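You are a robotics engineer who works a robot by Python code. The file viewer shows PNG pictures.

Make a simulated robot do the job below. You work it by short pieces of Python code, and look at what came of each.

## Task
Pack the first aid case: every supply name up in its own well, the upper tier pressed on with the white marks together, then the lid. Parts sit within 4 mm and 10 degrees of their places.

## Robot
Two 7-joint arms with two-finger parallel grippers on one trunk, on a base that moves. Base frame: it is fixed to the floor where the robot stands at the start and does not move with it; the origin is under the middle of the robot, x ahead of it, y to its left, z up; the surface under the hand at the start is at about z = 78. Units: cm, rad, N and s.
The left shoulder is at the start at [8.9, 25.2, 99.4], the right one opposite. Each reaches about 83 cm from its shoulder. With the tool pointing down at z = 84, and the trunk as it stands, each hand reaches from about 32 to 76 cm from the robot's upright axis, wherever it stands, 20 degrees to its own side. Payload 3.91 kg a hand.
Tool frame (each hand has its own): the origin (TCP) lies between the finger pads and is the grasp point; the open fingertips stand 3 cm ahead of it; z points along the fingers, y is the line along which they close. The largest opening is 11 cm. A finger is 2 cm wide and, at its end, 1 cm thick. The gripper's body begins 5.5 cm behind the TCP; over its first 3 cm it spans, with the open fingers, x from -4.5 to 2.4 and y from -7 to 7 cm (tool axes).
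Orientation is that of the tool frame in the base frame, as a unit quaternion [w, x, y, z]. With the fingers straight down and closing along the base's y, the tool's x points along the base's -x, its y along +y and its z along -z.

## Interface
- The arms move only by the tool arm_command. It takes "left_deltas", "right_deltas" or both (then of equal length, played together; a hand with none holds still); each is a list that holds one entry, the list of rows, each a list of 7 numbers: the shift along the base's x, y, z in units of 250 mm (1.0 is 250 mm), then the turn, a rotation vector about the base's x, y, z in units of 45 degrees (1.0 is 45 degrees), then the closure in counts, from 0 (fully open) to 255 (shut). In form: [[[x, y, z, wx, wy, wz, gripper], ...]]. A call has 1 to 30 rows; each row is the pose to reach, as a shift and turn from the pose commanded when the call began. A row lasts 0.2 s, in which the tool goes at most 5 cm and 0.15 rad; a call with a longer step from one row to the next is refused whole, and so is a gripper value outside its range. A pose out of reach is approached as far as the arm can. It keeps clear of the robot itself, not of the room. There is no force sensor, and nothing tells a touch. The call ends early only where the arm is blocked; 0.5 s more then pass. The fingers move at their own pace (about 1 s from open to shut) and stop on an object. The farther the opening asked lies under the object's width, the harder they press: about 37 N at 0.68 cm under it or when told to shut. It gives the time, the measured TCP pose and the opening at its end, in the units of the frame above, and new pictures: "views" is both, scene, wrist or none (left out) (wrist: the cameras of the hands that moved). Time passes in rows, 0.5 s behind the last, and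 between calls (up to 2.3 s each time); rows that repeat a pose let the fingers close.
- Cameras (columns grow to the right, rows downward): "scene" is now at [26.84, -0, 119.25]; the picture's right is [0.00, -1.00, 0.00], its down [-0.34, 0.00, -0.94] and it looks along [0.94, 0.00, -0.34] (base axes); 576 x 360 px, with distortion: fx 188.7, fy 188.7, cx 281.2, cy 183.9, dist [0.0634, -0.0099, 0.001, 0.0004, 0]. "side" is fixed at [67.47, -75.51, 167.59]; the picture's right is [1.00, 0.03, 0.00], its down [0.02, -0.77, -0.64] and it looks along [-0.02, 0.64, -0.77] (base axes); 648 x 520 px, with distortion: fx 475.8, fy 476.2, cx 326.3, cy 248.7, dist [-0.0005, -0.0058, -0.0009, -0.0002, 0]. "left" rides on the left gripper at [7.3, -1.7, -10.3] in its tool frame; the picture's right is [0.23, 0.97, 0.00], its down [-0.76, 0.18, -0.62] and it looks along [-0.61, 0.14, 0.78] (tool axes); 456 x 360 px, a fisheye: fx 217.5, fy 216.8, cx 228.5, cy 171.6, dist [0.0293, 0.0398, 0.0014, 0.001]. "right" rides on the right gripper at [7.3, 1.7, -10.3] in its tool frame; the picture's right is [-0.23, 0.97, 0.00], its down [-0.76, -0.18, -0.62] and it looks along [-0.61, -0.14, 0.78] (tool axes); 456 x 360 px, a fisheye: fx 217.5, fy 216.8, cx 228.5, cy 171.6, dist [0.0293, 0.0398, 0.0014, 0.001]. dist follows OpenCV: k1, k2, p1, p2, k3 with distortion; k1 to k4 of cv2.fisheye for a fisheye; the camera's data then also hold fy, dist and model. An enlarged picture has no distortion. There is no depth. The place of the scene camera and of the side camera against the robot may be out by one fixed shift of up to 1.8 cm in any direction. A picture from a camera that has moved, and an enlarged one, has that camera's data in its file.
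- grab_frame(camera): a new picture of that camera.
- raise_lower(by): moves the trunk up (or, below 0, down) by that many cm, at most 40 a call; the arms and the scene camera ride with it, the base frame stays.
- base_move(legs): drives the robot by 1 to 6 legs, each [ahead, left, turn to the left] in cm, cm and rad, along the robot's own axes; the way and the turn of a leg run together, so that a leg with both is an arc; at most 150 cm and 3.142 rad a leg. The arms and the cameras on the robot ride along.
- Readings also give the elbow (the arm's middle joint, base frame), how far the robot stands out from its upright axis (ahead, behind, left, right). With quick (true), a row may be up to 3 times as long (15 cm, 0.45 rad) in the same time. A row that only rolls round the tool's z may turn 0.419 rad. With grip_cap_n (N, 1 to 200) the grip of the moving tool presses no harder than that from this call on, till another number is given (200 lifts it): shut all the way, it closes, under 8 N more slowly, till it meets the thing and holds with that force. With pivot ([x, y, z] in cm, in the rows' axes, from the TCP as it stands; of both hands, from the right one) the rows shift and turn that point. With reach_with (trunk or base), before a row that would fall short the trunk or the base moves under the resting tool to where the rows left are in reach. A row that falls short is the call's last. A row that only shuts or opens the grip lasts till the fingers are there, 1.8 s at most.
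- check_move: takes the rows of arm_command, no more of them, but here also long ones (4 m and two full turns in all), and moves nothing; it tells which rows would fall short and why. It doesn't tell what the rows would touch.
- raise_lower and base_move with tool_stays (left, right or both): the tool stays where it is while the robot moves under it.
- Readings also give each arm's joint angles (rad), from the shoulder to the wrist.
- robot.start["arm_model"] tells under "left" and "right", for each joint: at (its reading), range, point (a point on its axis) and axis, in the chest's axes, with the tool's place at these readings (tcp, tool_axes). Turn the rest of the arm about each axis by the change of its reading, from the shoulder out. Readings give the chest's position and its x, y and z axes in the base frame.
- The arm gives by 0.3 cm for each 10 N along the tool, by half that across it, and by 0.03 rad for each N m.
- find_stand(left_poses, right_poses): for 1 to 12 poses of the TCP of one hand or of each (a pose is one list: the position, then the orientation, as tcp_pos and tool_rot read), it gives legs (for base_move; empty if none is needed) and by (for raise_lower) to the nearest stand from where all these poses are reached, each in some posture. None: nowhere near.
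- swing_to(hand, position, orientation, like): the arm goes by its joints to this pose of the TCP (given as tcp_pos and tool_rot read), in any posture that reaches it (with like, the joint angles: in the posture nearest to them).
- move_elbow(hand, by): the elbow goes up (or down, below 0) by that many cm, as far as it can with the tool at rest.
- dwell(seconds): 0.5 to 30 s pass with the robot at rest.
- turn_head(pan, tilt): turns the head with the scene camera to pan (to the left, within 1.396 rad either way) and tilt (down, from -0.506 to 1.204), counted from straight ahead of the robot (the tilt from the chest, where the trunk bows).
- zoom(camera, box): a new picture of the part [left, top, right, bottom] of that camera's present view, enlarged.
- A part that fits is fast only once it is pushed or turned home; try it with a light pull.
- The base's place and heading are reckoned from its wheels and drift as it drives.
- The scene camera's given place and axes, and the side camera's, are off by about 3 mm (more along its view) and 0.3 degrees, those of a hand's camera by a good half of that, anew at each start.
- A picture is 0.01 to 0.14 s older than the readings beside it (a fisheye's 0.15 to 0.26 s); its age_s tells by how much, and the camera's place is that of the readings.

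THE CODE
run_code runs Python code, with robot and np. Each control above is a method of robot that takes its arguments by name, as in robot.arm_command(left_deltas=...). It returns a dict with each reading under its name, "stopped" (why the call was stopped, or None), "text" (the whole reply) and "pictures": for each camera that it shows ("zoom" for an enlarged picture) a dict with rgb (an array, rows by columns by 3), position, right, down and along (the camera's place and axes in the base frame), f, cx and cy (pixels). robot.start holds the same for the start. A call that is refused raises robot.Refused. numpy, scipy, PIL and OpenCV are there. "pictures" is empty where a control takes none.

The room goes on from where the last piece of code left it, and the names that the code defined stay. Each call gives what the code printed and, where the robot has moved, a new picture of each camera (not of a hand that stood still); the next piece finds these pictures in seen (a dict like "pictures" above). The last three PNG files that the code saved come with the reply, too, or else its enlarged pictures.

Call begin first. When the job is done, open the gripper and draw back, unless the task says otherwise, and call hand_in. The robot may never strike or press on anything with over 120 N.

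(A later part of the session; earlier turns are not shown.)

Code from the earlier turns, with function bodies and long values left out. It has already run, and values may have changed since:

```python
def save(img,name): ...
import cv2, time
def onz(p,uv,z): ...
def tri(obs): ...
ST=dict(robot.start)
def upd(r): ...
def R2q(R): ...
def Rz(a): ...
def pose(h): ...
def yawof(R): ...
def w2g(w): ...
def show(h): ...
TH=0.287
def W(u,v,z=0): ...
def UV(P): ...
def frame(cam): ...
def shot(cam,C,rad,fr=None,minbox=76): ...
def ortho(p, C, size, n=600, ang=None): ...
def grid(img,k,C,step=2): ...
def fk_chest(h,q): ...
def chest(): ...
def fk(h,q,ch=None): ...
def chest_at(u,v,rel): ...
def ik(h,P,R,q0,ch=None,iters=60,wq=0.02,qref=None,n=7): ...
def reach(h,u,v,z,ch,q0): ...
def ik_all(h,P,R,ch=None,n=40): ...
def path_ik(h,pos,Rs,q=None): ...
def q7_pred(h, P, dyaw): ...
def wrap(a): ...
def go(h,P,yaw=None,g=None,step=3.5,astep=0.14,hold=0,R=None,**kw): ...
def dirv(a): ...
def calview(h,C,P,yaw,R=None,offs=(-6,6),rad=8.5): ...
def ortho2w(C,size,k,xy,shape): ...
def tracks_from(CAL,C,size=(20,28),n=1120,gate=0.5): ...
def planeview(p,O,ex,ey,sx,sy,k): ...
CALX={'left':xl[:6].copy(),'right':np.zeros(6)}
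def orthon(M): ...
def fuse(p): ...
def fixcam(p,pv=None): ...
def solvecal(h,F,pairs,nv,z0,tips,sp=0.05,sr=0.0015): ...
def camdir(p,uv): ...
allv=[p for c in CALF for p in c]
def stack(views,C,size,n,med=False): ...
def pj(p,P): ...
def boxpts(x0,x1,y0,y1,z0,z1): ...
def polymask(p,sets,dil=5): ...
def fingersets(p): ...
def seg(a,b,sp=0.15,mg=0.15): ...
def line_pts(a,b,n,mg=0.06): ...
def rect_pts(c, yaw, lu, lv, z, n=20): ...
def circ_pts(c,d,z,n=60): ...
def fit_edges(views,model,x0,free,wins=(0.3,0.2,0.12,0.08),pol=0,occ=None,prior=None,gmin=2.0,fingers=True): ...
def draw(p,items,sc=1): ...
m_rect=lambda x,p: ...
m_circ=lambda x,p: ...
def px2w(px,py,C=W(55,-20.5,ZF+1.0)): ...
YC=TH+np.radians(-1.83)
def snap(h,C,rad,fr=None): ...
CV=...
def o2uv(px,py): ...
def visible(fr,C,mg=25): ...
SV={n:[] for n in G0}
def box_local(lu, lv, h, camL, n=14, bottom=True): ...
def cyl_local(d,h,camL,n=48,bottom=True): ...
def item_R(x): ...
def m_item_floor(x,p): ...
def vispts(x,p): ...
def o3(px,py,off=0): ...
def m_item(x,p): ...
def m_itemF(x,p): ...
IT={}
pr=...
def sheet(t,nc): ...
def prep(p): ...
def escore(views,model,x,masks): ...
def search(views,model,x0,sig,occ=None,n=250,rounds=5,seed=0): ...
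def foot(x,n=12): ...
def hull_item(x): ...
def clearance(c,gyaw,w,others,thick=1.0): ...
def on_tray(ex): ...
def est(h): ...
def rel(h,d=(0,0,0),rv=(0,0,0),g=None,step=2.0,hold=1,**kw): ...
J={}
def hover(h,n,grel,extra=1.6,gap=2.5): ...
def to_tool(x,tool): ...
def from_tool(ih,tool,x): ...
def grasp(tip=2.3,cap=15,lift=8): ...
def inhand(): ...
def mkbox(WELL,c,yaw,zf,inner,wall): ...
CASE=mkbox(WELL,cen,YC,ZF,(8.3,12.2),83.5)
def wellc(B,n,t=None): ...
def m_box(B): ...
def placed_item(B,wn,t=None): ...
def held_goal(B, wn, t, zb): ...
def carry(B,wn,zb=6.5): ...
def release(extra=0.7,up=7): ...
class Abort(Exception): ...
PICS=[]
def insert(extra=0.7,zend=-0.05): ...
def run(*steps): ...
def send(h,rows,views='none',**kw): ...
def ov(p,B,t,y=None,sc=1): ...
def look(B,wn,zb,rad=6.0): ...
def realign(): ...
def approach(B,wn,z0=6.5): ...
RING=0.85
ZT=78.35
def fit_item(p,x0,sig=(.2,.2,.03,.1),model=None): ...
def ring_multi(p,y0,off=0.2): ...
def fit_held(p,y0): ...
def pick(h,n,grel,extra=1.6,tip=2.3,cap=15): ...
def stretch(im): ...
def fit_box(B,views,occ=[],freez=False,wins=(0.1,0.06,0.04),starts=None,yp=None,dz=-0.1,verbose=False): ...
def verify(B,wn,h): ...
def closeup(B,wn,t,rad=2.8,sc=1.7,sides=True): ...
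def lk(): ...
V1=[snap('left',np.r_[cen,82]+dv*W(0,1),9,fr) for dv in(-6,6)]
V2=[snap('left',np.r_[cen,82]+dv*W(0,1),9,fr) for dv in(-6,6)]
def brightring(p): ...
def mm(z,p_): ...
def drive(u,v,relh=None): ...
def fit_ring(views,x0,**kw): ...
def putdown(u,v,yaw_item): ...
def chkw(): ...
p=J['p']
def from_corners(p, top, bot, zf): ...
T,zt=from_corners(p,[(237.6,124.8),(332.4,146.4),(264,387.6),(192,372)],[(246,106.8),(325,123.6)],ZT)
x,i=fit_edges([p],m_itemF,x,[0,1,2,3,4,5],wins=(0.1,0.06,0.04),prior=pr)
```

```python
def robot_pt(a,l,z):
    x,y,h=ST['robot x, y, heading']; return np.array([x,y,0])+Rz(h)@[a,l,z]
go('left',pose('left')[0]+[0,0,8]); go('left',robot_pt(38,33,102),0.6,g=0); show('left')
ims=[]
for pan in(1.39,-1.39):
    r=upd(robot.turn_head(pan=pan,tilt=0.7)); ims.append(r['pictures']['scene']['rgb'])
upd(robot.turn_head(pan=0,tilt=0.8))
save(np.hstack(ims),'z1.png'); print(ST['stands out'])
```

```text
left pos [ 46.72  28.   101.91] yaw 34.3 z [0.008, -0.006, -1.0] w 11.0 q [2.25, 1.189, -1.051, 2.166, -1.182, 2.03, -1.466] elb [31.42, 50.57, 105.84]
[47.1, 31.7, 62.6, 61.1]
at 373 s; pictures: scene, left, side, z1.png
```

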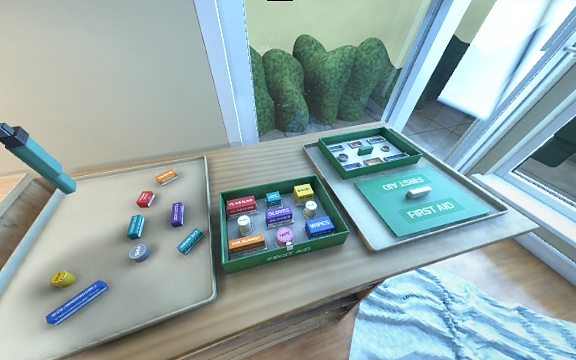

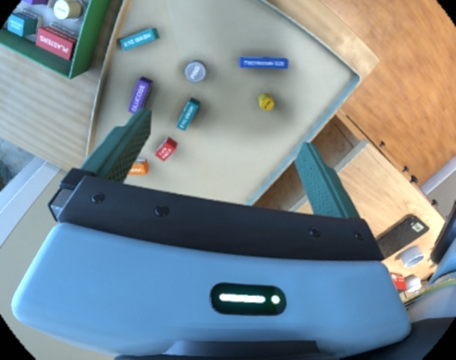

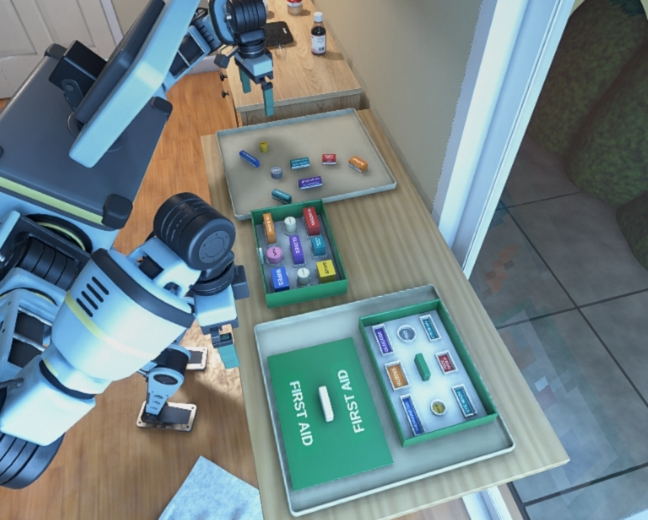

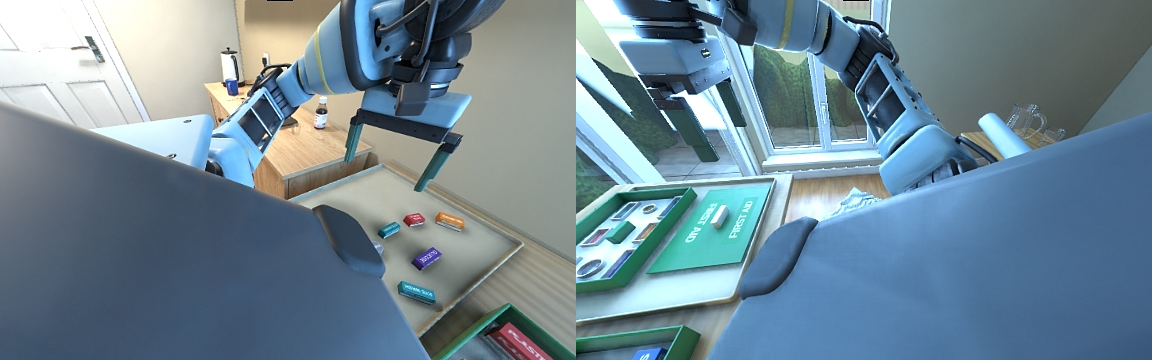

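```python
r=drive(7.08,-7.13,0.5)
if not r['stopped']: r=drive(9,-10)
upd(robot.turn_head(pan=-0.75,tilt=0.75)); show('right'); show('left'); print(ST['chest position'])
```

```text
None [ 6.86 -6.72] 0.5309999999999999 []
None [  9.6 -10.1] 0.53 []
right pos [ 66.09  -0.64 107.21] yaw 63.2 z [0.005, 0.003, -1.0] w 10.99 q [2.805, 1.141, -1.623, 1.909, -1.126, 1.969, -2.576] elb [65.91, -28.51, 113.18]
left pos [ 13.94  42.82 101.97] yaw 81.3 z [0.009, 0.002, -1.0] w 11.0 q [2.251, 1.19, -1.052, 2.166, -1.18, 2.03, -1.463] elb [-12.56, 47.15, 106.04]
[16.17, -2.67, 104.34]
at 378 s; pictures: scene, right, left, side
```

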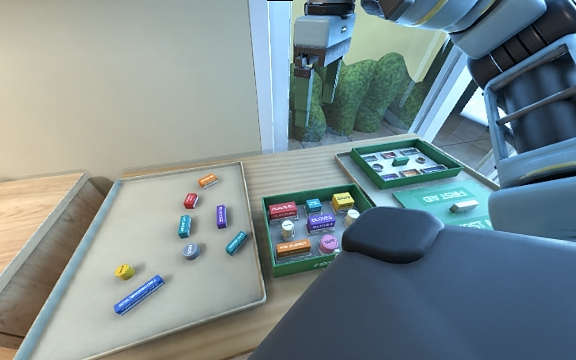

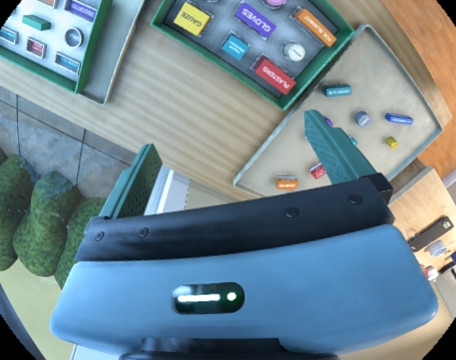

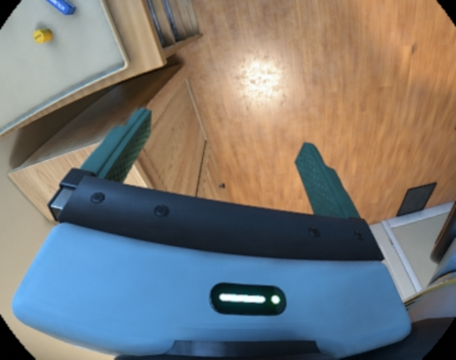

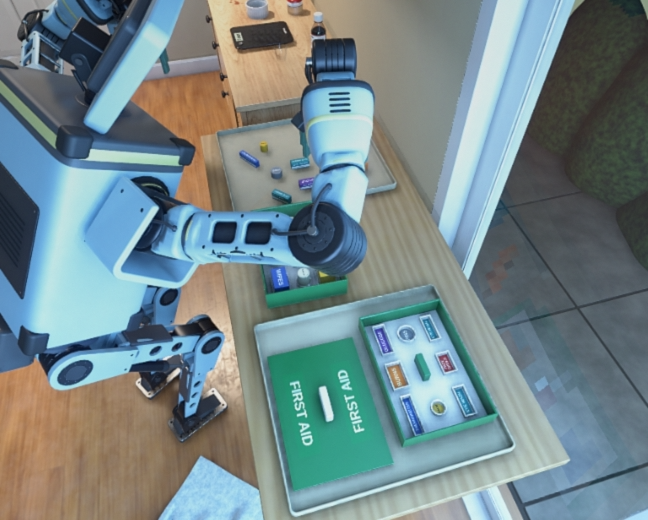

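```python
TC=W(72,-55,79)
go('right',W(62,-30,99),TH-0.6)
CALR=[]
def calview(h,C,P,yaw,R=None,offs=(-6,6),rad=8.5):
    go(h,P,yaw,R=R,hold=3); fr=frame(h); out=[]
    for dv in offs:
        p=shot(h,C+dv*W(0,1),rad,fr); p['w']=ST[h+'_gripper_width']; out.append(p)
    return out
def f():
    for dy,hz,bk,tl in ((-0.6,18,2,0),(-1.57,18,2,0),(-1.57,13,1,0),(-2.4,18,3,0),(-3.14,17,2,0),(-3.14,12.5,1,0),(-3.9,19,3,0),(-4.7,20,5,0)):
        y=TH+dy; CALR.append(calview('right',TC,TC+[0,0,hz]-bk*dirv(y),y)); show('right')
run(f)
save(sheet([ortho(c[i],TC,(20,28),336)[0] for c in CALR for i in(0,1)],4),'z1.png')
```

```text
right pos [ 82.66 -31.74  97.15] yaw -17.7 z [-0.002, 0.0, -1.0] w 10.99 q [2.389, 1.77, -1.36, 1.531, -1.637, 2.009, -2.274] elb [57.33, -43.99, 103.27]
right pos [ 84.15 -30.31  96.99] yaw -73.7 z [-0.0, 0.003, -1.0] w 10.99 q [2.306, 1.719, -1.309, 1.482, -1.63, 1.974, -1.288] elb [58.61, -42.87, 104.32]
right pos [ 84.23 -31.63  92.02] yaw -73.4 z [-0.006, -0.001, -1.0] w 10.99 q [2.229, 1.78, -1.398, 1.504, -1.6, 1.813, -1.325] elb [57.26, -44.19, 103.97]
right pos [ 86.26 -29.6   96.87] yaw -121.1 z [0.001, -0.002, -1.0] w 10.99 q [2.215, 1.655, -1.234, 1.386, -1.653, 1.957, -0.497] elb [60.39, -41.39, 104.47]
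right pos [ 86.42 -31.97  95.93] yaw -163.4 z [-0.002, -0.002, -1.0] w 10.99 q [2.199, 1.686, -1.23, 1.353, -1.66, 1.937, 0.178] elb [59.43, -42.1, 104.29]
right pos [ 85.69 -31.94  91.68] yaw -163.4 z [-0.002, -0.002, -1.0] w 10.99 q [2.19, 1.751, -1.361, 1.435, -1.607, 1.805, 0.206] elb [57.76, -43.55, 103.77]
right pos [ 87.39 -33.62  97.92] yaw 153.2 z [0.0, 0.002, -1.0] w 10.99 q [2.208, 1.648, -1.15, 1.244, -1.731, 2.005, 0.846] elb [60.18, -41.07, 104.4]
right pos [ 85.99 -37.25  99.03] yaw 107.0 z [0.003, 0.0, -1.0] w 10.99 q [2.161, 1.712, -1.084, 1.239, -1.74, 2.025, 1.58] elb [58.64, -42.69, 105.03]
at 395 s; pictures: scene, right, side, z1.png
```

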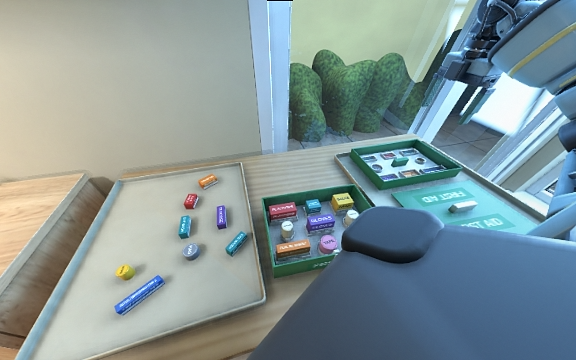

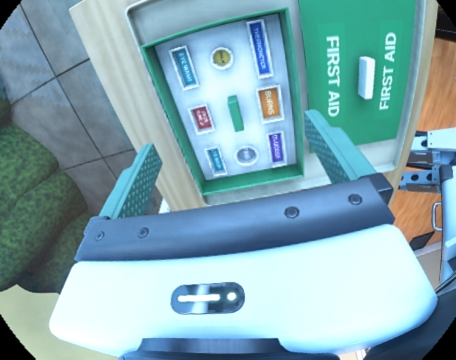

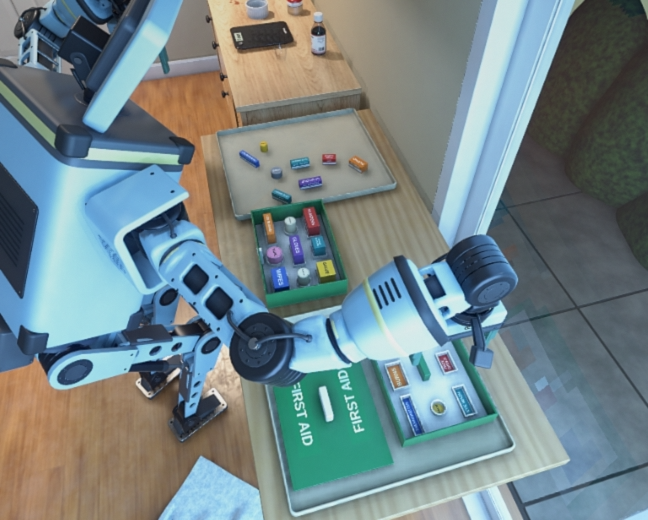

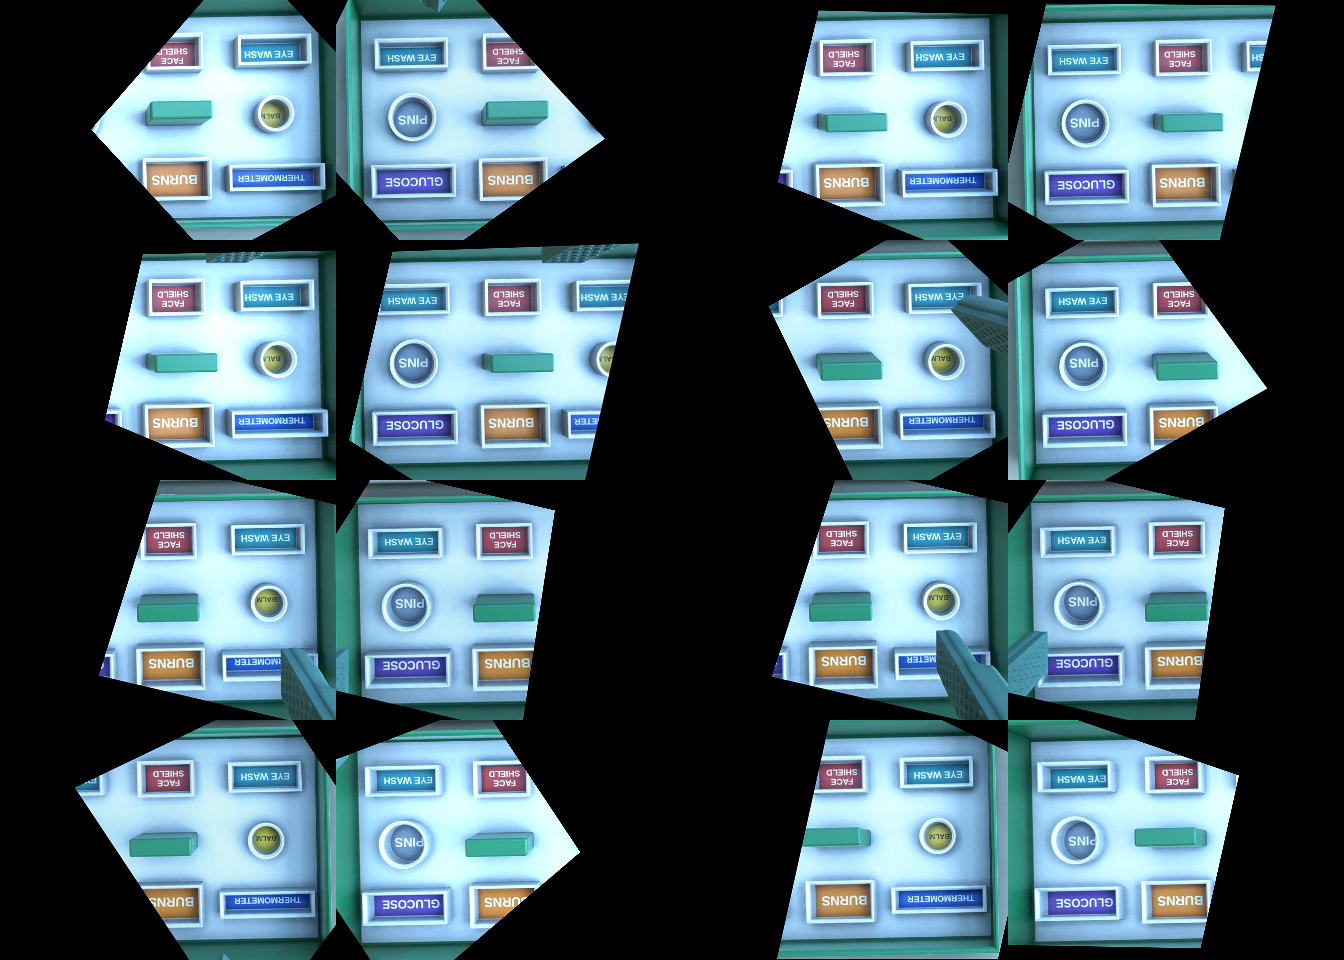

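```python
def f():
    go('right',W(78,-55,93),TH-np.pi,g=w2g(4),hold=6); show('right')
run(f)
p0,Rt=pose('right'); pfr=shot('right',p0+Rt@[0,0,1.5],3.8); pfr['w']=ST['right_gripper_width']
pm=snap('right',W(80.5,-55,81),6)
save(np.hstack([pfr['rgb'],pm['rgb']]),'z1.png')
for z in(79.5,80,80.5):
    Fr,pr_=tracks_from([[c[0]] for c in CALR[::2]],W(72,-55,z),gate=0.15); print(z,len(pr_))
```

```text
right pos [ 90.42 -30.76  93.07] yaw -163.4 z [0.0, -0.002, -1.0] w 4.05 q [1.97, 1.58, -1.096, 1.173, -1.682, 1.833, 0.108] elb [61.98, -39.44, 104.44]
79.5 959
80 93
80.5 8
at 399 s; pictures: scene, right, side, z1.png
```

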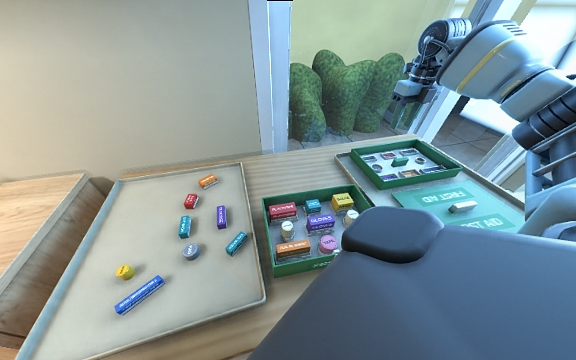

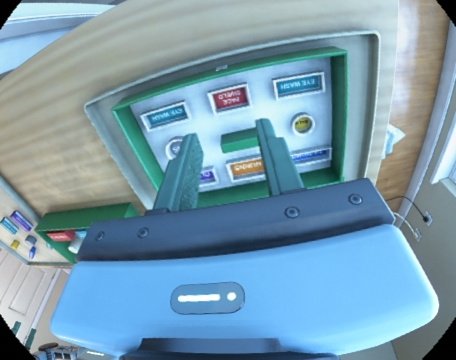

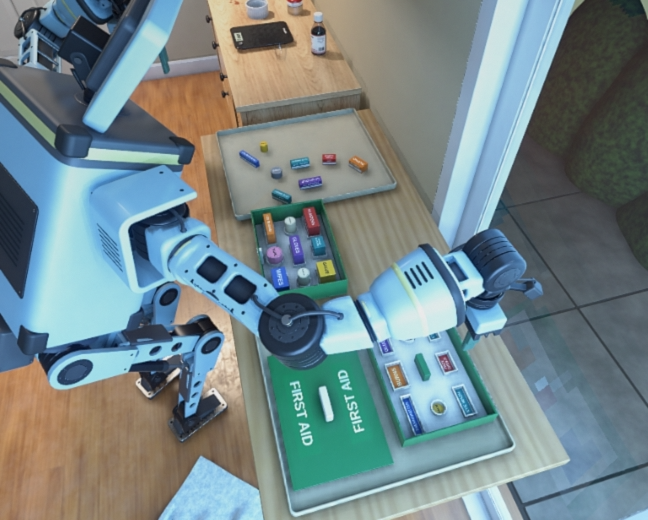

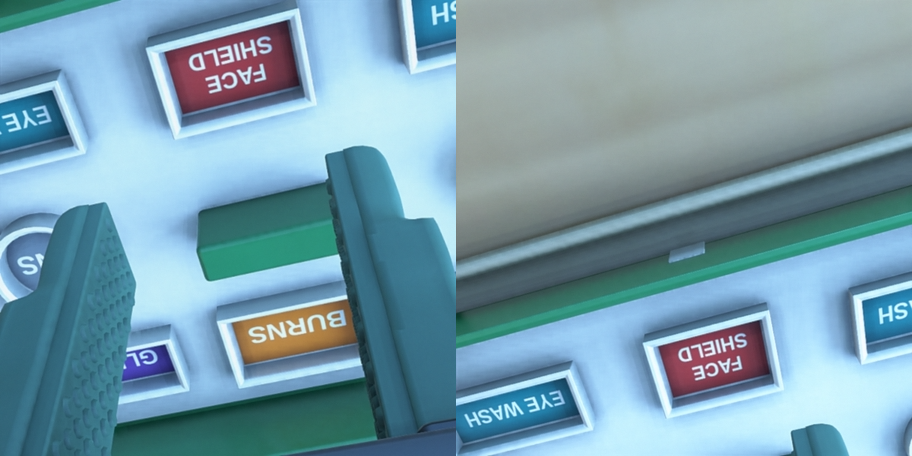

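```python
Fr,prs=tracks_from(CALR,W(72,-55,79.4),gate=0.5); print(len(prs))
tipsR=[camdir(pfr,uv) for uv in((106,202),(326,153),(135,283))]
xr=solvecal('right',Fr,prs,len(CALR),79.4,tipsR); CALX['right']=xr[:6].copy()
PVR=xr[9:].reshape(-1,6); ZFT=xr[6]
allr=[fixcam(p,pv=PVR[i]) for i,c in enumerate(CALR) for p in c]
C=W(72,-55,ZFT+0.96); im=stack(allr,C,(20,28),1120,True); save(grid(im,40,C),'z1.png')
```

```text
15376
t [-0.03 -0.09 -0.18] tool [  7.45   1.74 -10.36] r [-0.0026, 0.0014, 0.0008] z 79.244 slope [0.0001, 0.0] med 0.005404875619933286 inl 0.9698
[[-0.03 -0.04 -0.05  0.08  0.15  0.18]
 [ 0.02 -0.01 -0.03 -0.03  0.05 -0.08]
 [ 0.02  0.09 -0.   -0.12 -0.22  0.14]
 [-0.01 -0.01 -0.01 -0.03  0.12 -0.15]
 [ 0.03 -0.01  0.05  0.14 -0.04  0.02]
 [-0.07 -0.    0.13 -0.06 -0.07  0.12]
 [ 0.02 -0.05 -0.05  0.01  0.13 -0.06]
 [ 0.01  0.05 -0.04 -0.06 -0.01 -0.15]]
tips [[ 0.93 -2.07  3.  ]
 [ 0.97  2.1   3.  ]
 [-0.95 -2.08  3.  ]]
at 399 s; pictures: z1.png
```

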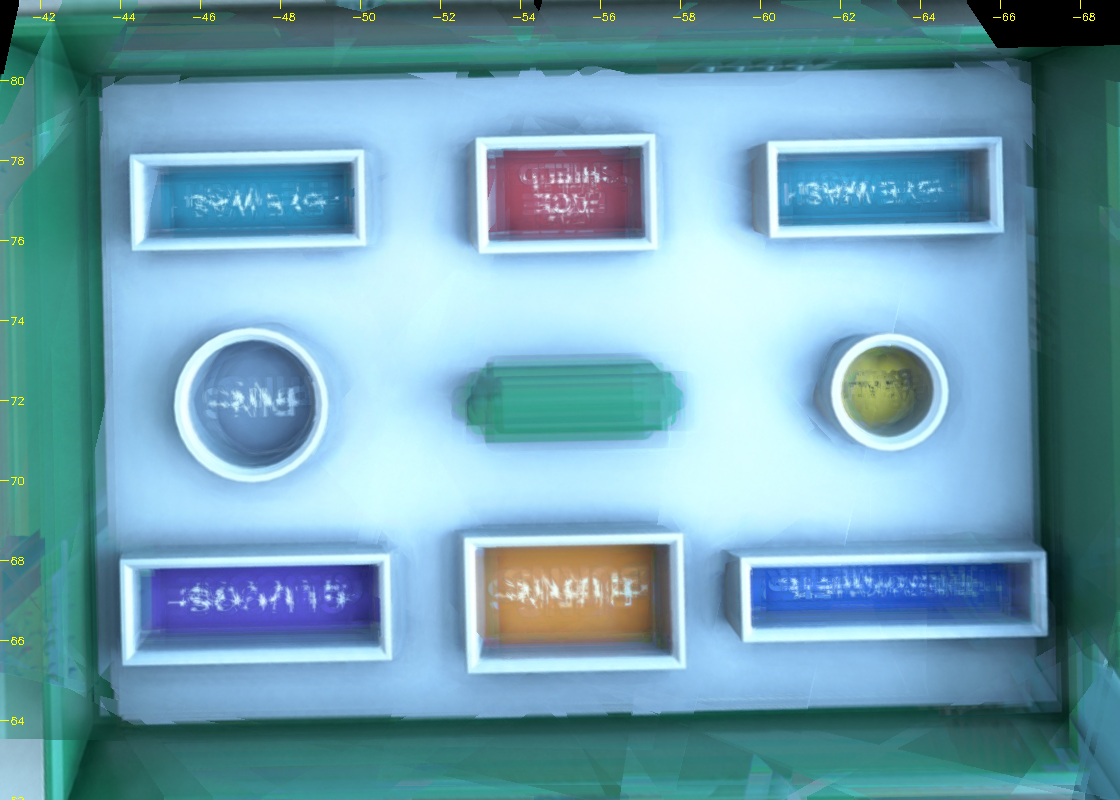

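```python
Ct=W(72,-55,ZFT+0.96)
init=dict(eye1=(247,201,2.4,5.85),face=(567,193,2.95,4.5),eye2=(886,187,2.4,5.85),pins=(251,404,3.85,0),balm=(889,392,2.95,0),glucose=(256,609,2.7,6.75),burns=(574,602,3.45,5.45),therm=(894,594,2.15,7.65))
WT={}
for n,(a,b,lu,lv) in init.items():
    c=px2w(a,b,Ct); x0=[c[0],c[1],TH+0.021,lu,lv,ZFT+0.96]
    x,i=fit_edges(allr,m_rect if lv else m_circ,x0,[0,1,2,3,4,5] if lv else [0,1,3,5],wins=(0.1,0.07,0.05,0.04),pol=-1)
    WT[n]=x; print(n,np.round(UV(x[:2]),2),'yaw %.2f'%np.degrees(x[2]-TH),x[3:],i)
YT=np.mean([w[2] for w in WT.values() if w[4]]); cenT=np.mean([w[:2] for w in WT.values()],0); print(UV(cenT),np.degrees(YT-TH))
hx=np.array([cenT[0],cenT[1],YT,1.3,4.5,ZFT+2.5,2.5])
def m_h(x,p):
    y=x.copy(); y[6]=x[5]-ZFT; return m_item(y,p)
hx,s=search(allr[::3],m_h,hx,[0.03,0.03,0,.15,.2,.4,0],n=100)
hx,i=fit_edges(allr,m_h,hx,[0,1,2,3,4,5],wins=(0.1,0.06,0.04)); hx[6]=hx[5]-ZFT; print('handle',UV(hx[:2]),np.degrees(hx[2]-TH),hx[3:],i)
tx,s=search(allr+[pm],m_rect,[cenT[0],cenT[1],YT,17.8,25.6,ZFT+3.3],[0,0,0,.05,.05,.5],n=40)
tx,i=fit_edges(allr+[pm],m_rect,tx,[0,1,2,3,4,5],wins=(0.1,0.06,0.04)); print('wall',UV(tx[:2]),np.degrees(tx[2]-TH),tx[3:],i)
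save(sheet([draw(p,[(vispts(hx,p),(255,0,0)),(rect_pts(tx[:2],*tx[2:],n=50)[0],(255,0,0))]) for p in(allr[0],allr[5],allr[9],allr[14])],2),'z1.png')
```

```text
eye1 [ 76.99 -47.19] yaw 1.21 [ 2.41  5.87 80.18] {'n': 647, 'med': 0.004, 'inl': 1.0}
face [ 77.16 -55.17] yaw 1.25 [ 2.91  4.49 80.18] {'n': 1091, 'med': 0.004, 'inl': 1.0}
eye2 [ 77.32 -63.15] yaw 1.23 [ 2.42  5.87 80.19] {'n': 694, 'med': 0.004, 'inl': 1.0}
pins [ 71.87 -47.28] yaw 1.20 [ 3.84  0.   80.2 ] {'n': 481, 'med': 0.003, 'inl': 0.98}
balm [ 72.2  -63.25] yaw 1.20 [ 2.92  0.   80.2 ] {'n': 503, 'med': 0.003, 'inl': 1.0}
glucose [ 66.75 -47.4 ] yaw 1.22 [ 2.66  6.76 80.18] {'n': 669, 'med': 0.005, 'inl': 0.99}
burns [ 66.91 -55.38] yaw 1.24 [ 3.4   5.48 80.19] {'n': 991, 'med': 0.004, 'inl': 1.0}
therm [ 67.08 -63.36] yaw 1.20 [ 2.13  7.64 80.19] {'n': 603, 'med': 0.003, 'inl': 1.0}
[ 72.04 -55.27] 1.2242155475239809
handle [ 72.03 -55.25] 0.9086853224458722 [ 1.31  4.65 81.77  2.52] {'n': 1839, 'med': 0.025, 'inl': 0.71}
wall [ 71.98 -55.26] 1.1614058090572101 [17.85 25.45 82.32] {'n': 288, 'med': 0.02, 'inl': 0.69}
at 399 s; pictures: z1.png
```

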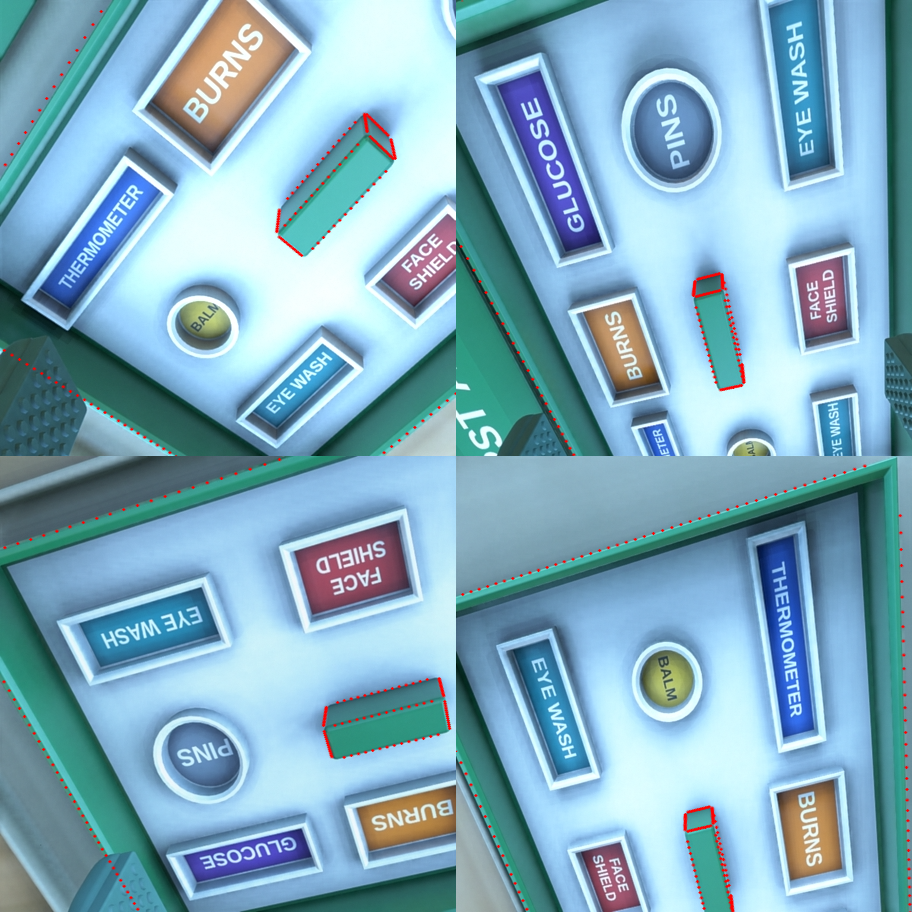

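```python
def greenify(p):
    q={k:v for k,v in p.items() if k not in('sm','gx','gy','ridge')}; f=p['rgb'].astype(np.float32)+8
    g=np.clip((f[...,1]-f[...,0])/(f[...,1]+f[...,0])*500,0,255); q['rgb']=np.repeat(g[...,None],3,2).astype(np.uint8); return q
def m_outer(x,p):
    P,T=rect_pts(x[:2],x[2],x[3],x[4],x[5],40); n=np.c_[T[:,1],-T[:,0],0*T[:,0]]
    return P,T,((p['position']-P)*n).sum(1)<-0.5
GV=[greenify(p) for p in allr]
for lu,lv,z in((17,24.9,82.3),(17,24.9,82.8),(17.3,25.2,82.0)):
    tx,i=fit_edges(GV,m_outer,[cenT[0],cenT[1],YT,lu,lv,z],[3,4,5],wins=(0.4,0.25,0.15,0.08,0.05),pol=-1); print('tier wall',tx[3:],i)
GC=[greenify(p) for p in CV+allv+V1+V2]
for lu,lv,z in((17,24.9,83.5),(17,24.9,84.2),(17.3,25.2,83.0)):
    cx_,i=fit_edges(GC,m_outer,[CASE['c'][0],CASE['c'][1],YC,lu,lv,z],[3,4,5],wins=(0.4,0.25,0.15,0.08,0.05),pol=-1); print('case wall',cx_[3:],i)
save(sheet([draw(p,[(rect_pts(tx[:2],*tx[2:],n=50)[0],(255,0,0))]) for p in(allr[0],allr[9],allr[14])]+[draw(p,[(rect_pts(cx_[:2],*cx_[2:],n=50)[0],(255,0,0))]) for p in(CV[1],CV[8],V2[0])],3),'z1.png')
```

```text
tier wall [17.77 25.45 82.5 ] {'n': 461, 'med': 0.013, 'inl': 0.83}
tier wall [17.77 25.45 82.5 ] {'n': 461, 'med': 0.013, 'inl': 0.83}
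tier wall [17.77 25.45 82.5 ] {'n': 461, 'med': 0.013, 'inl': 0.83}
case wall [17.79 25.63 83.5 ] {'n': 803, 'med': 0.024, 'inl': 0.75}
case wall [17.79 25.63 83.5 ] {'n': 803, 'med': 0.024, 'inl': 0.75}
case wall [17.81 24.67 83.46] {'n': 752, 'med': 0.021, 'inl': 0.74}
at 399 s; pictures: z1.png
```

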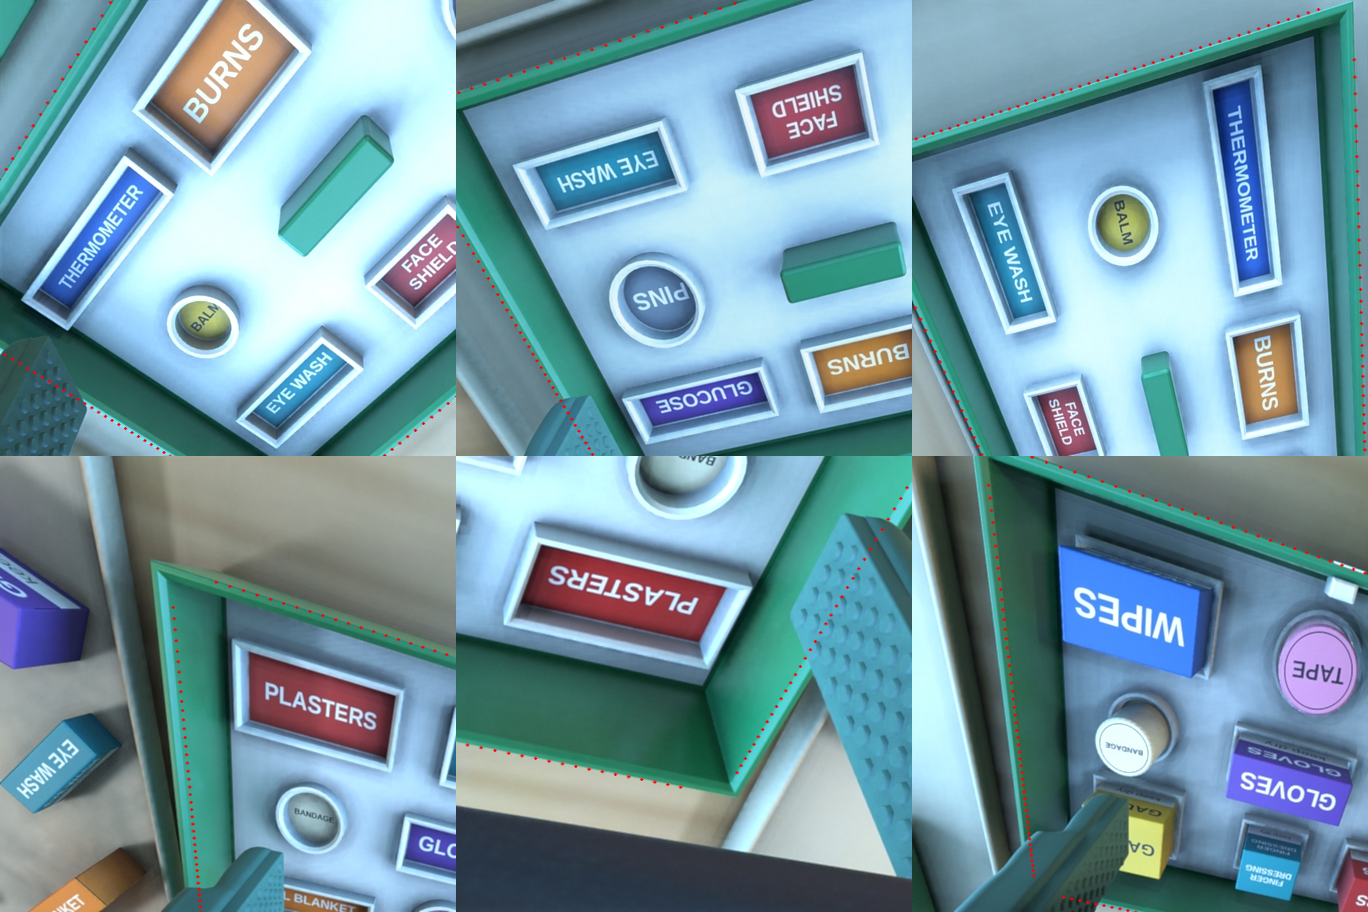

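```python
TIER=mkbox(WT,cenT,YT+np.pi,ZFT-0.02,(8.45,12.3),82.5); print({n:np.round(v,2).tolist() for n,v in TIER['wells'].items()})
HX=hx.copy(); HX[:2]=cenT; HX[2]=YT; TIER['occ']=lambda:[hull_item(HX)]
DEST=dict(eyeA='eye2',eyeB='eye1',face='face',glucose='glucose',burns='burns',therm='therm',pins='pins',balm='balm')
HH=dict(eyeA=2.2,eyeB=2.2,face=2.3,glucose=2.0,burns=2.4,therm=2.0,pins=2.1,balm=2.6)
for n,w in DEST.items():
    IT[n][3]=WT[w][3]-(0.8 if WT[w][4] else 0.82); IT[n][4]=WT[w][4]-0.8 if WT[w][4] else 0; IT[n][5]=ZT+HH[n]; IT[n][6]=HH[n]
for n in('eyeA',): IT[n][:2]+=0.2*W(1,0)[:2]
SR={n:[] for n in DEST}; WD=[]
def f():
    go('right',W(70,-25,97),TH-1.6,g=0)
    for (u,v,yw) in((71,7,TH-0.2),(55,10,TH-0.2),(55,8,TH-1.7),(70,4,TH-1.7)):
        go('right',W(u,v,94),yw,hold=3); fr=frame('right'); show('right')
        WD.append(snap('right',W(u,v,80)+3*dirv(yw),16,fr))
        for n in DEST:
            C=np.r_[IT[n][:2],79.6]
            if visible(fr,C): SR[n].append(snap('right',C,4.5,fr))
run(f)
print({n:len(v) for n,v in SR.items()})
save(sheet([draw(p,[(vispts(IT[n],p),(255,0,0)) for n in DEST]) for p in WD],2),'z1.png')
```

```text
{'eye1': [-5.13, -7.98, 2.41, 5.87], 'face': [-5.12, 0.01, 2.91, 4.49], 'eye2': [-5.11, 7.99, 2.42, 5.87], 'pins': [-0.01, -7.99, 3.84, 0.0], 'balm': [0.01, 7.98, 2.92, 0.0], 'glucose': [5.11, -7.98, 2.66, 6.76], 'burns': [5.12, -0.0, 3.4, 5.48], 'therm': [5.13, 7.98, 2.13, 7.64]}
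right pos [66.01 26.51 94.04] yaw 5.0 z [0.002, -0.002, -1.0] w 11.03 q [2.103, 0.4, -1.155, 1.265, -1.751, 1.927, -1.59] elb [65.03, -2.48, 102.92]
right pos [49.7  25.4  94.01] yaw 5.0 z [-0.0, 0.004, -1.0] w 11.03 q [2.236, 0.353, -1.377, 1.682, -1.477, 1.777, -1.065] elb [63.94, -1.18, 106.23]
right pos [50.73 23.07 93.91] yaw -81.1 z [-0.003, 0.005, -1.0] w 11.03 q [2.258, 0.435, -1.408, 1.77, -1.443, 1.747, 0.445] elb [65.37, -3.7, 107.03]
right pos [66.21 23.59 94.04] yaw -80.9 z [0.003, -0.003, -1.0] w 11.03 q [2.248, 0.534, -1.421, 1.398, -1.531, 1.778, -0.038] elb [66.76, -6.66, 106.67]
{'eyeA': 3, 'eyeB': 3, 'face': 4, 'glucose': 4, 'burns': 3, 'therm': 3, 'pins': 3, 'balm': 2}
at 411 s; pictures: scene, right, side, z1.png
```

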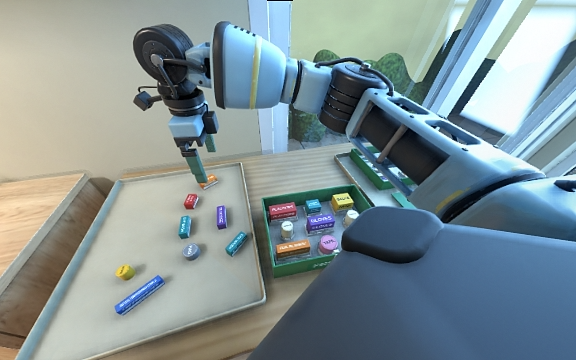

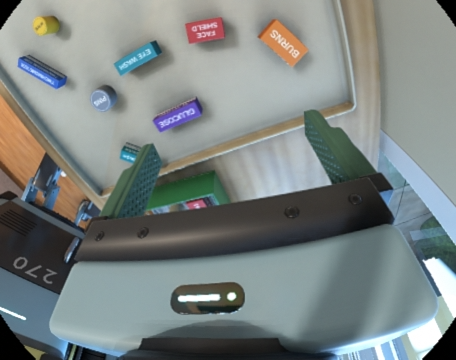

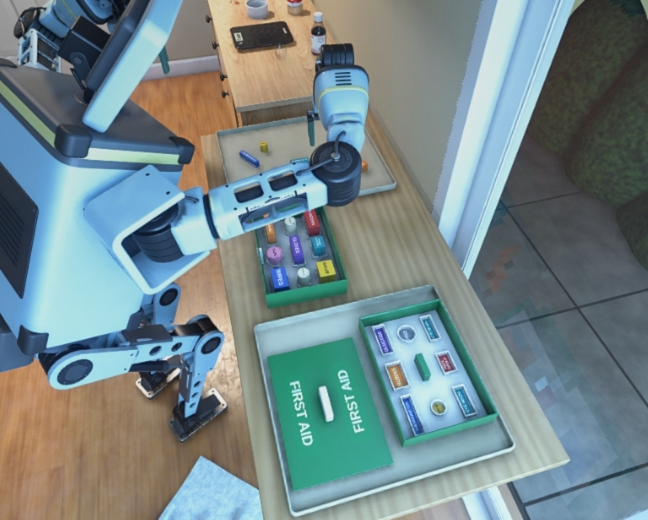

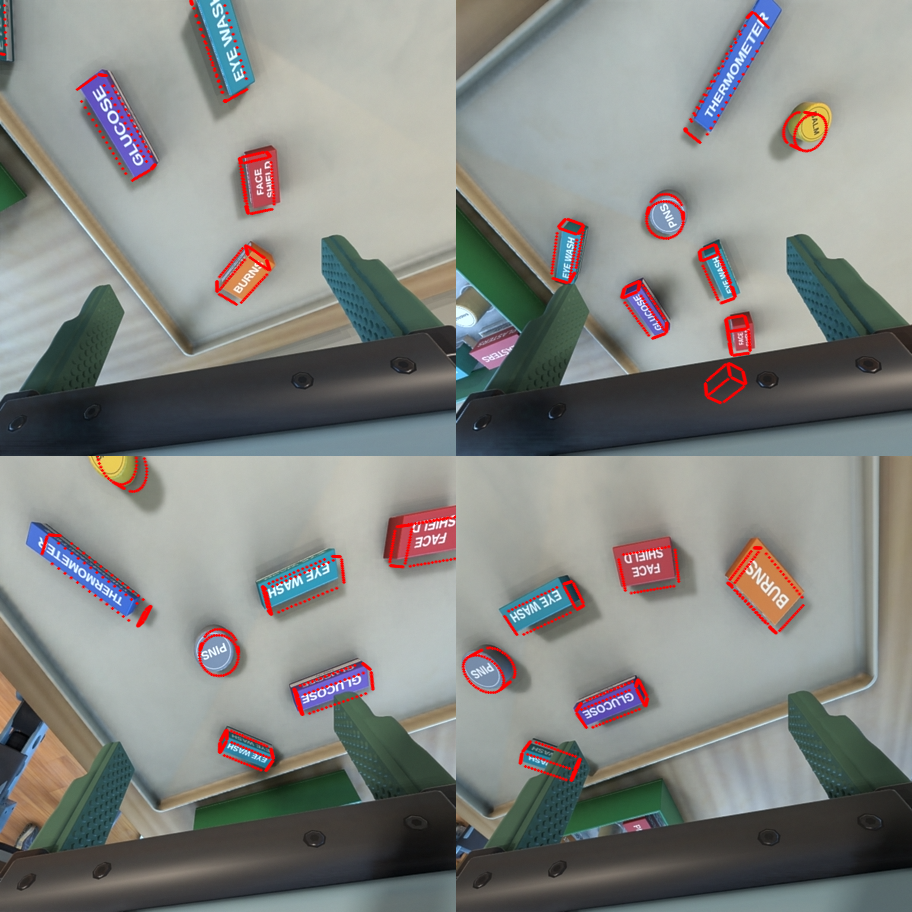

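```python
tiles=[]; dsh=0.45*W(-0.4,1)[:2]
for n in DEST:
    x=IT[n].copy(); x[:2]+=dsh; vs=SR[n]
    if x[4]:
        x,s=search(vs,m_itemF,x,[.3,.3,.02,0,0,.12,0],n=120)
        x,i=fit_edges(vs,m_itemF,x,[0,1,2,5],wins=(0.1,0.06),prior=pr)
    else:
        ys=[ring_multi(p,x,0.3) for p in vs]; print([(np.round(y[[0,1,5]],2).tolist(),i['inl']) for y,i in ys])
        x=np.mean([y for y,i in ys if i['inl']>0.9],0); i=''
    x[6]=x[5]-ZT; print(n,np.round(UV(x[:2]),2),'moved',UV(x[:2]-IT[n][:2]),'yaw %.1f'%np.degrees(x[2]-TH),x[3:],i); IT[n]=x
    for p in (vs[0],vs[-1]): tiles.append(cv2.resize(draw(p,[(vispts(x,p),(255,0,0))]),(300,300),interpolation=cv2.INTER_AREA))
save(sheet(tiles,4),'z1.png')
save(np.hstack([ortho(p,np.r_[IT[n][:2],IT[n][5]],4,240)[0] for n in('balm','pins') for p in SR[n][:2]]),'z2.png')
```

```text
eyeA [61.83 11.62] moved [-0.37  0.52] yaw -89.3 [ 1.62  5.07 80.7   2.35] {'n': 285, 'med': 0.012, 'inl': 0.81}
eyeB [54.44 -0.24] moved [0.23 0.38] yaw -135.8 [ 1.61  5.07 80.63  2.28] {'n': 261, 'med': 0.018, 'inl': 0.73}
face [70.36 11.08] moved [-0.17  0.54] yaw -101.4 [ 2.11  3.69 80.38  2.03] {'n': 375, 'med': 0.023, 'inl': 0.73}
glucose [63.13  3.03] moved [-0.04  0.39] yaw -88.6 [ 1.86  5.96 80.15  1.8 ] {'n': 387, 'med': 0.025, 'inl': 0.66}
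burns [77.64  7.06] moved [-0.12  0.61] yaw 211.9 [ 2.6   4.68 80.33  1.98] {'n': 315, 'med': 0.021, 'inl': 0.74}
therm [48.49 17.04] moved [-0.44  0.77] yaw 213.7 [ 1.33  6.84 80.07  1.72] {'n': 258, 'med': 0.032, 'inl': 0.66}
[([49.9, 24.57, 80.66], 1.0), ([49.94, 24.59, 80.63], 1.0), ([50.34, 24.51, 80.54], 1.0)]
pins [54.97  9.38] moved [-0.11  0.41] yaw -90.0 [ 3.02  0.   80.61  2.26] 
[([45.23, 35.43, 80.57], 1.0), ([44.96, 35.32, 80.3], 1.0)]
balm [53.27 21.16] moved [-0.47  0.5 ] yaw 90.0 [ 2.1   0.   80.44  2.09]
at 411 s; pictures: z1.png, z2.png
```

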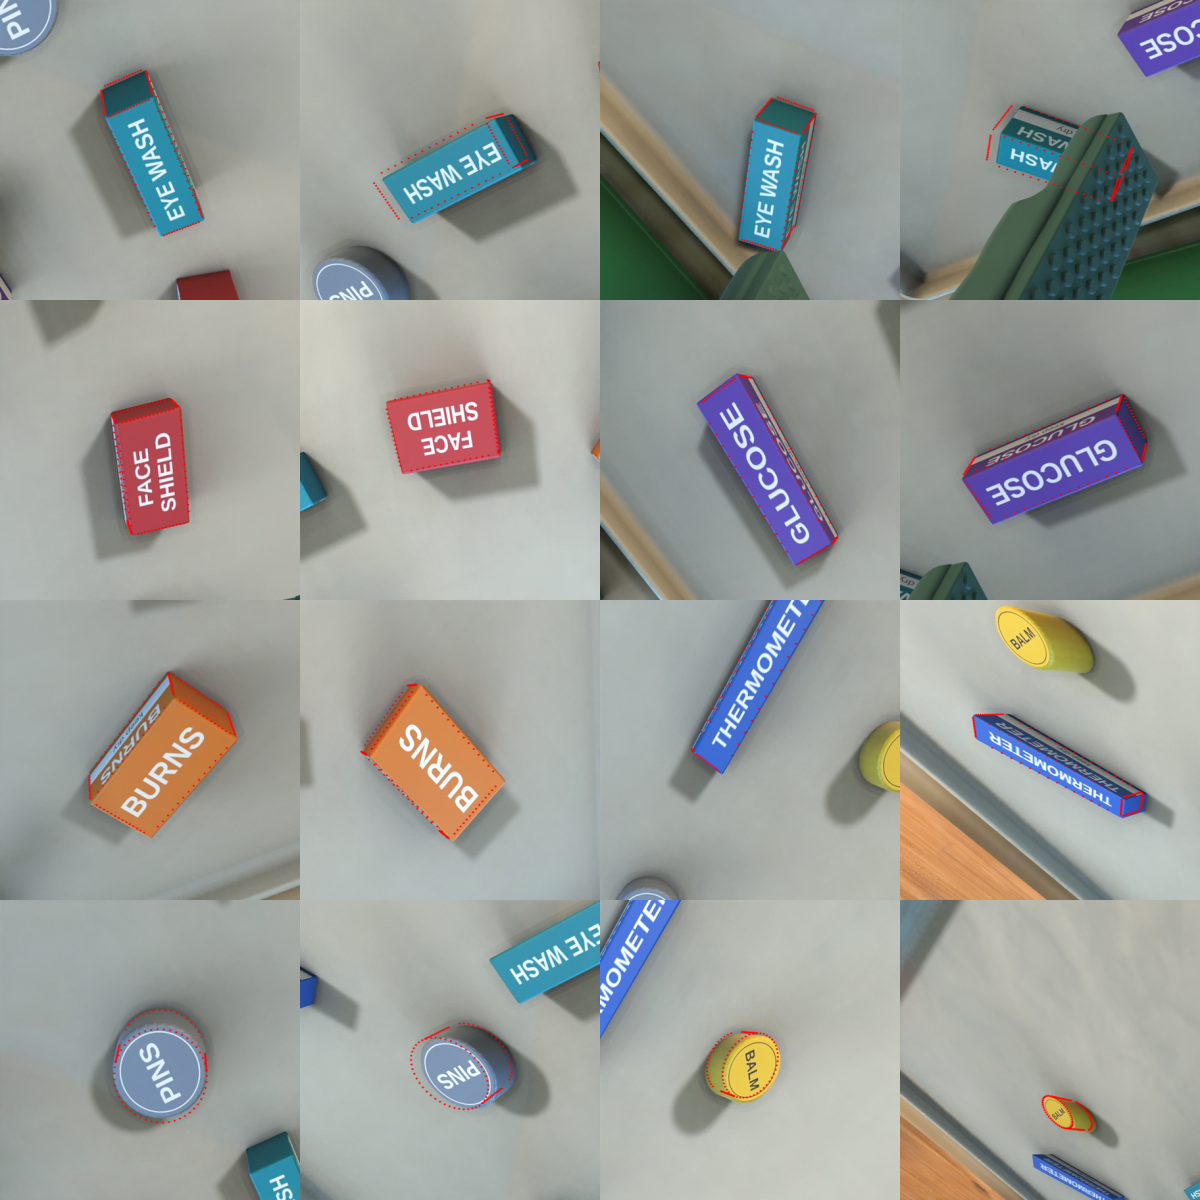

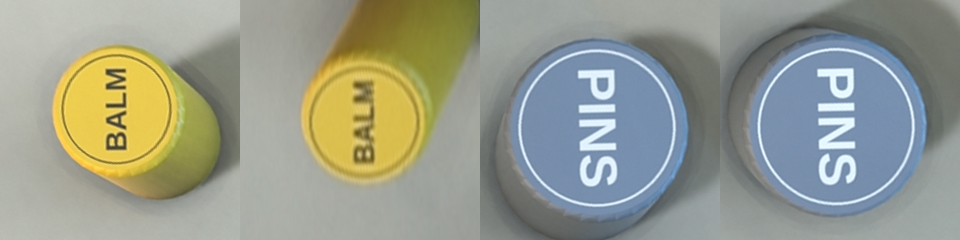

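```python
for n,vs,sh in(('balm',SV['balm'],-dsh),('balm',SR['balm'],0),('pins',SR['pins'],0)):
    x=IT[n].copy(); x[:2]+=sh; ys=[ring_multi(p,x,0.4) for p in vs]
    obs=[(p,pj(p,np.array(y[[0,1,5]]))) for p,(y,i) in zip(vs,ys)]; X,e=tri(obs)
    print(n,X,e,'ring',[round(float(y[3]*RING*np.linalg.norm(X-p['position'])/np.linalg.norm(y[[0,1,5]]-p['position'])),3) for p,(y,i) in zip(vs,ys)],[i['inl'] for y,i in ys])
IT['balm'][2]=TH+np.radians(90); IT['pins'][2]=TH+np.radians(-93)
VIA=W(69,-22,0)
def via(h,P,yaw,g=None):
    p0,Rc=pose(h)
    if h=='right' and (UV(p0)[1]+22)*(UV(P)[1]+22)<0:
        y0=yawof(Rc); go(h,[VIA[0],VIA[1],max(p0[2],P[2])],y0+0.5*wrap(yaw-y0),g=g,step=3.5)
def carry(B,wn,zb=6.5):
    h=J['h']; t=np.r_[B['c'],B['yaw'],B['zf']]; P,Rt=held_goal(B,wn,t,zb); J['B']=B; J['wn']=wn
    p0=pose(h)[0]
    if p0[2]<P[2]-0.5: go(h,[p0[0],p0[1],P[2]])
    via(h,P,yawof(Rt))
    go(h,P,yawof(Rt),R=Rt,step=3,hold=3); show(h)
_hover=hover
def hover(h,n,grel,extra=1.6,gap=2.5):
    p0=pose(h)[0]
    if p0[2]<91.5: go(h,[p0[0],p0[1],92])
    via(h,np.r_[IT[n][:2],92],IT[n][2]+np.radians(grel))
    return _hover(h,n,grel,extra,gap)
def insert(extra=0.7,zend=None):
    h,B,wn=J['h'],J['B'],J['wn']; d=J['d']
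    if np.linalg.norm(d[:2])>0.13: raise Abort('not aligned')
    tiph=J['ih'][0][2]+J['x'][6]-3
    zend=max(0.0,1.2-tiph) if zend is None else zend; print('tip above bottom %.2f, release at %.2f'%(tiph,zend))
    zc=max(0.5,zend+0.15)
    rel(h,[d[0]*.6,d[1]*.6,d[2]-0.4],hold=0); rel(h,[0,0,zc-1.0],step=0.25,hold=1)
    d,rv,im=look(B,wn,zc)
    if np.abs(d).max()>0.25: PICS.append(im); raise Abort('off in the well')
    if d[2]-zc+zend<-0.05: rel(h,[0,0,d[2]-zc+zend],step=0.25,hold=0)
    PICS.append(release(extra))
run(lambda:pick('right','eyeB',90,tip=1.2),lambda:approach(TIER,'eye1'))
```

```text
balm [45.62 35.04 80.88] [0.06 0.18 0.14] ring [1.772, 1.769, 1.765] [1.0, 1.0, 1.0]
balm [45.24 35.33 80.64] [0.07 0.07] ring [1.776, 1.759] [1.0, 1.0]
pins [50.01 24.47 80.15] [0.08 0.1  0.09] ring [2.622, 2.62, 2.612] [1.0, 1.0, 1.0]
clear {}
eyeB shift [-0.01 -0.1 ] dyaw 0.0 top 80.55 {'n': 123, 'med': 0.01, 'inl': 0.93}
right pos [52.29 15.32 86.24] yaw -29.3 z [0.001, -0.004, -1.0] w 5.69 q [2.124, 0.675, -1.466, 2.075, -1.557, 1.66, -0.415] elb [68.4, -11.0, 102.66]
closed at 1.58 TCP err [ 0.06 -0.14  0.07]
in hand [ 0.   -0.03  2.14] was [0. 0. 2.] turn [-0.   -0.89  0.  ] {'n': 72, 'med': 0.003, 'inl': 0.93, 'pitch': -0.89} w 1.58
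right pos [ 87.13 -23.43  90.3 ] yaw -72.0 z [-0.007, 0.01, -1.0] w 1.58 q [2.119, 1.595, -1.325, 1.442, -1.583, 1.766, -1.218] elb [61.87, -39.91, 103.74]
look 6.5 {'n': 163, 'med': 0.004, 'inl': 1.0, 'd': [0.078, 0.052, -0.001, -0.072]} to go [ 0.22  0.01 -0.34] deg [ 0.25 -0.22 -0.32]
look 1.4 {'n': 173, 'med': 0.004, 'inl': 1.0, 'd': [0.085, 0.097, -0.001, -0.163]} to go [ 0.06  0.09 -0.05] deg [-0.3   0.17  0.19]
look 1.4 {'n': 167, 'med': 0.004, 'inl': 1.0, 'd': [-0.035, 0.11, -0.002, -0.009]} to go [ 0.09 -0.03  0.01] deg [-0.16  0.33  0.17]
look 1.4 {'n': 178, 'med': 0.003, 'inl': 0.98, 'd': [0.032, 0.121, -0.001, -0.122]} to go [-0.06 -0.03 -0.07] deg [-0.33 -0.22 -0.29]
at 428 s; pictures: scene, right, side, z1.png
```

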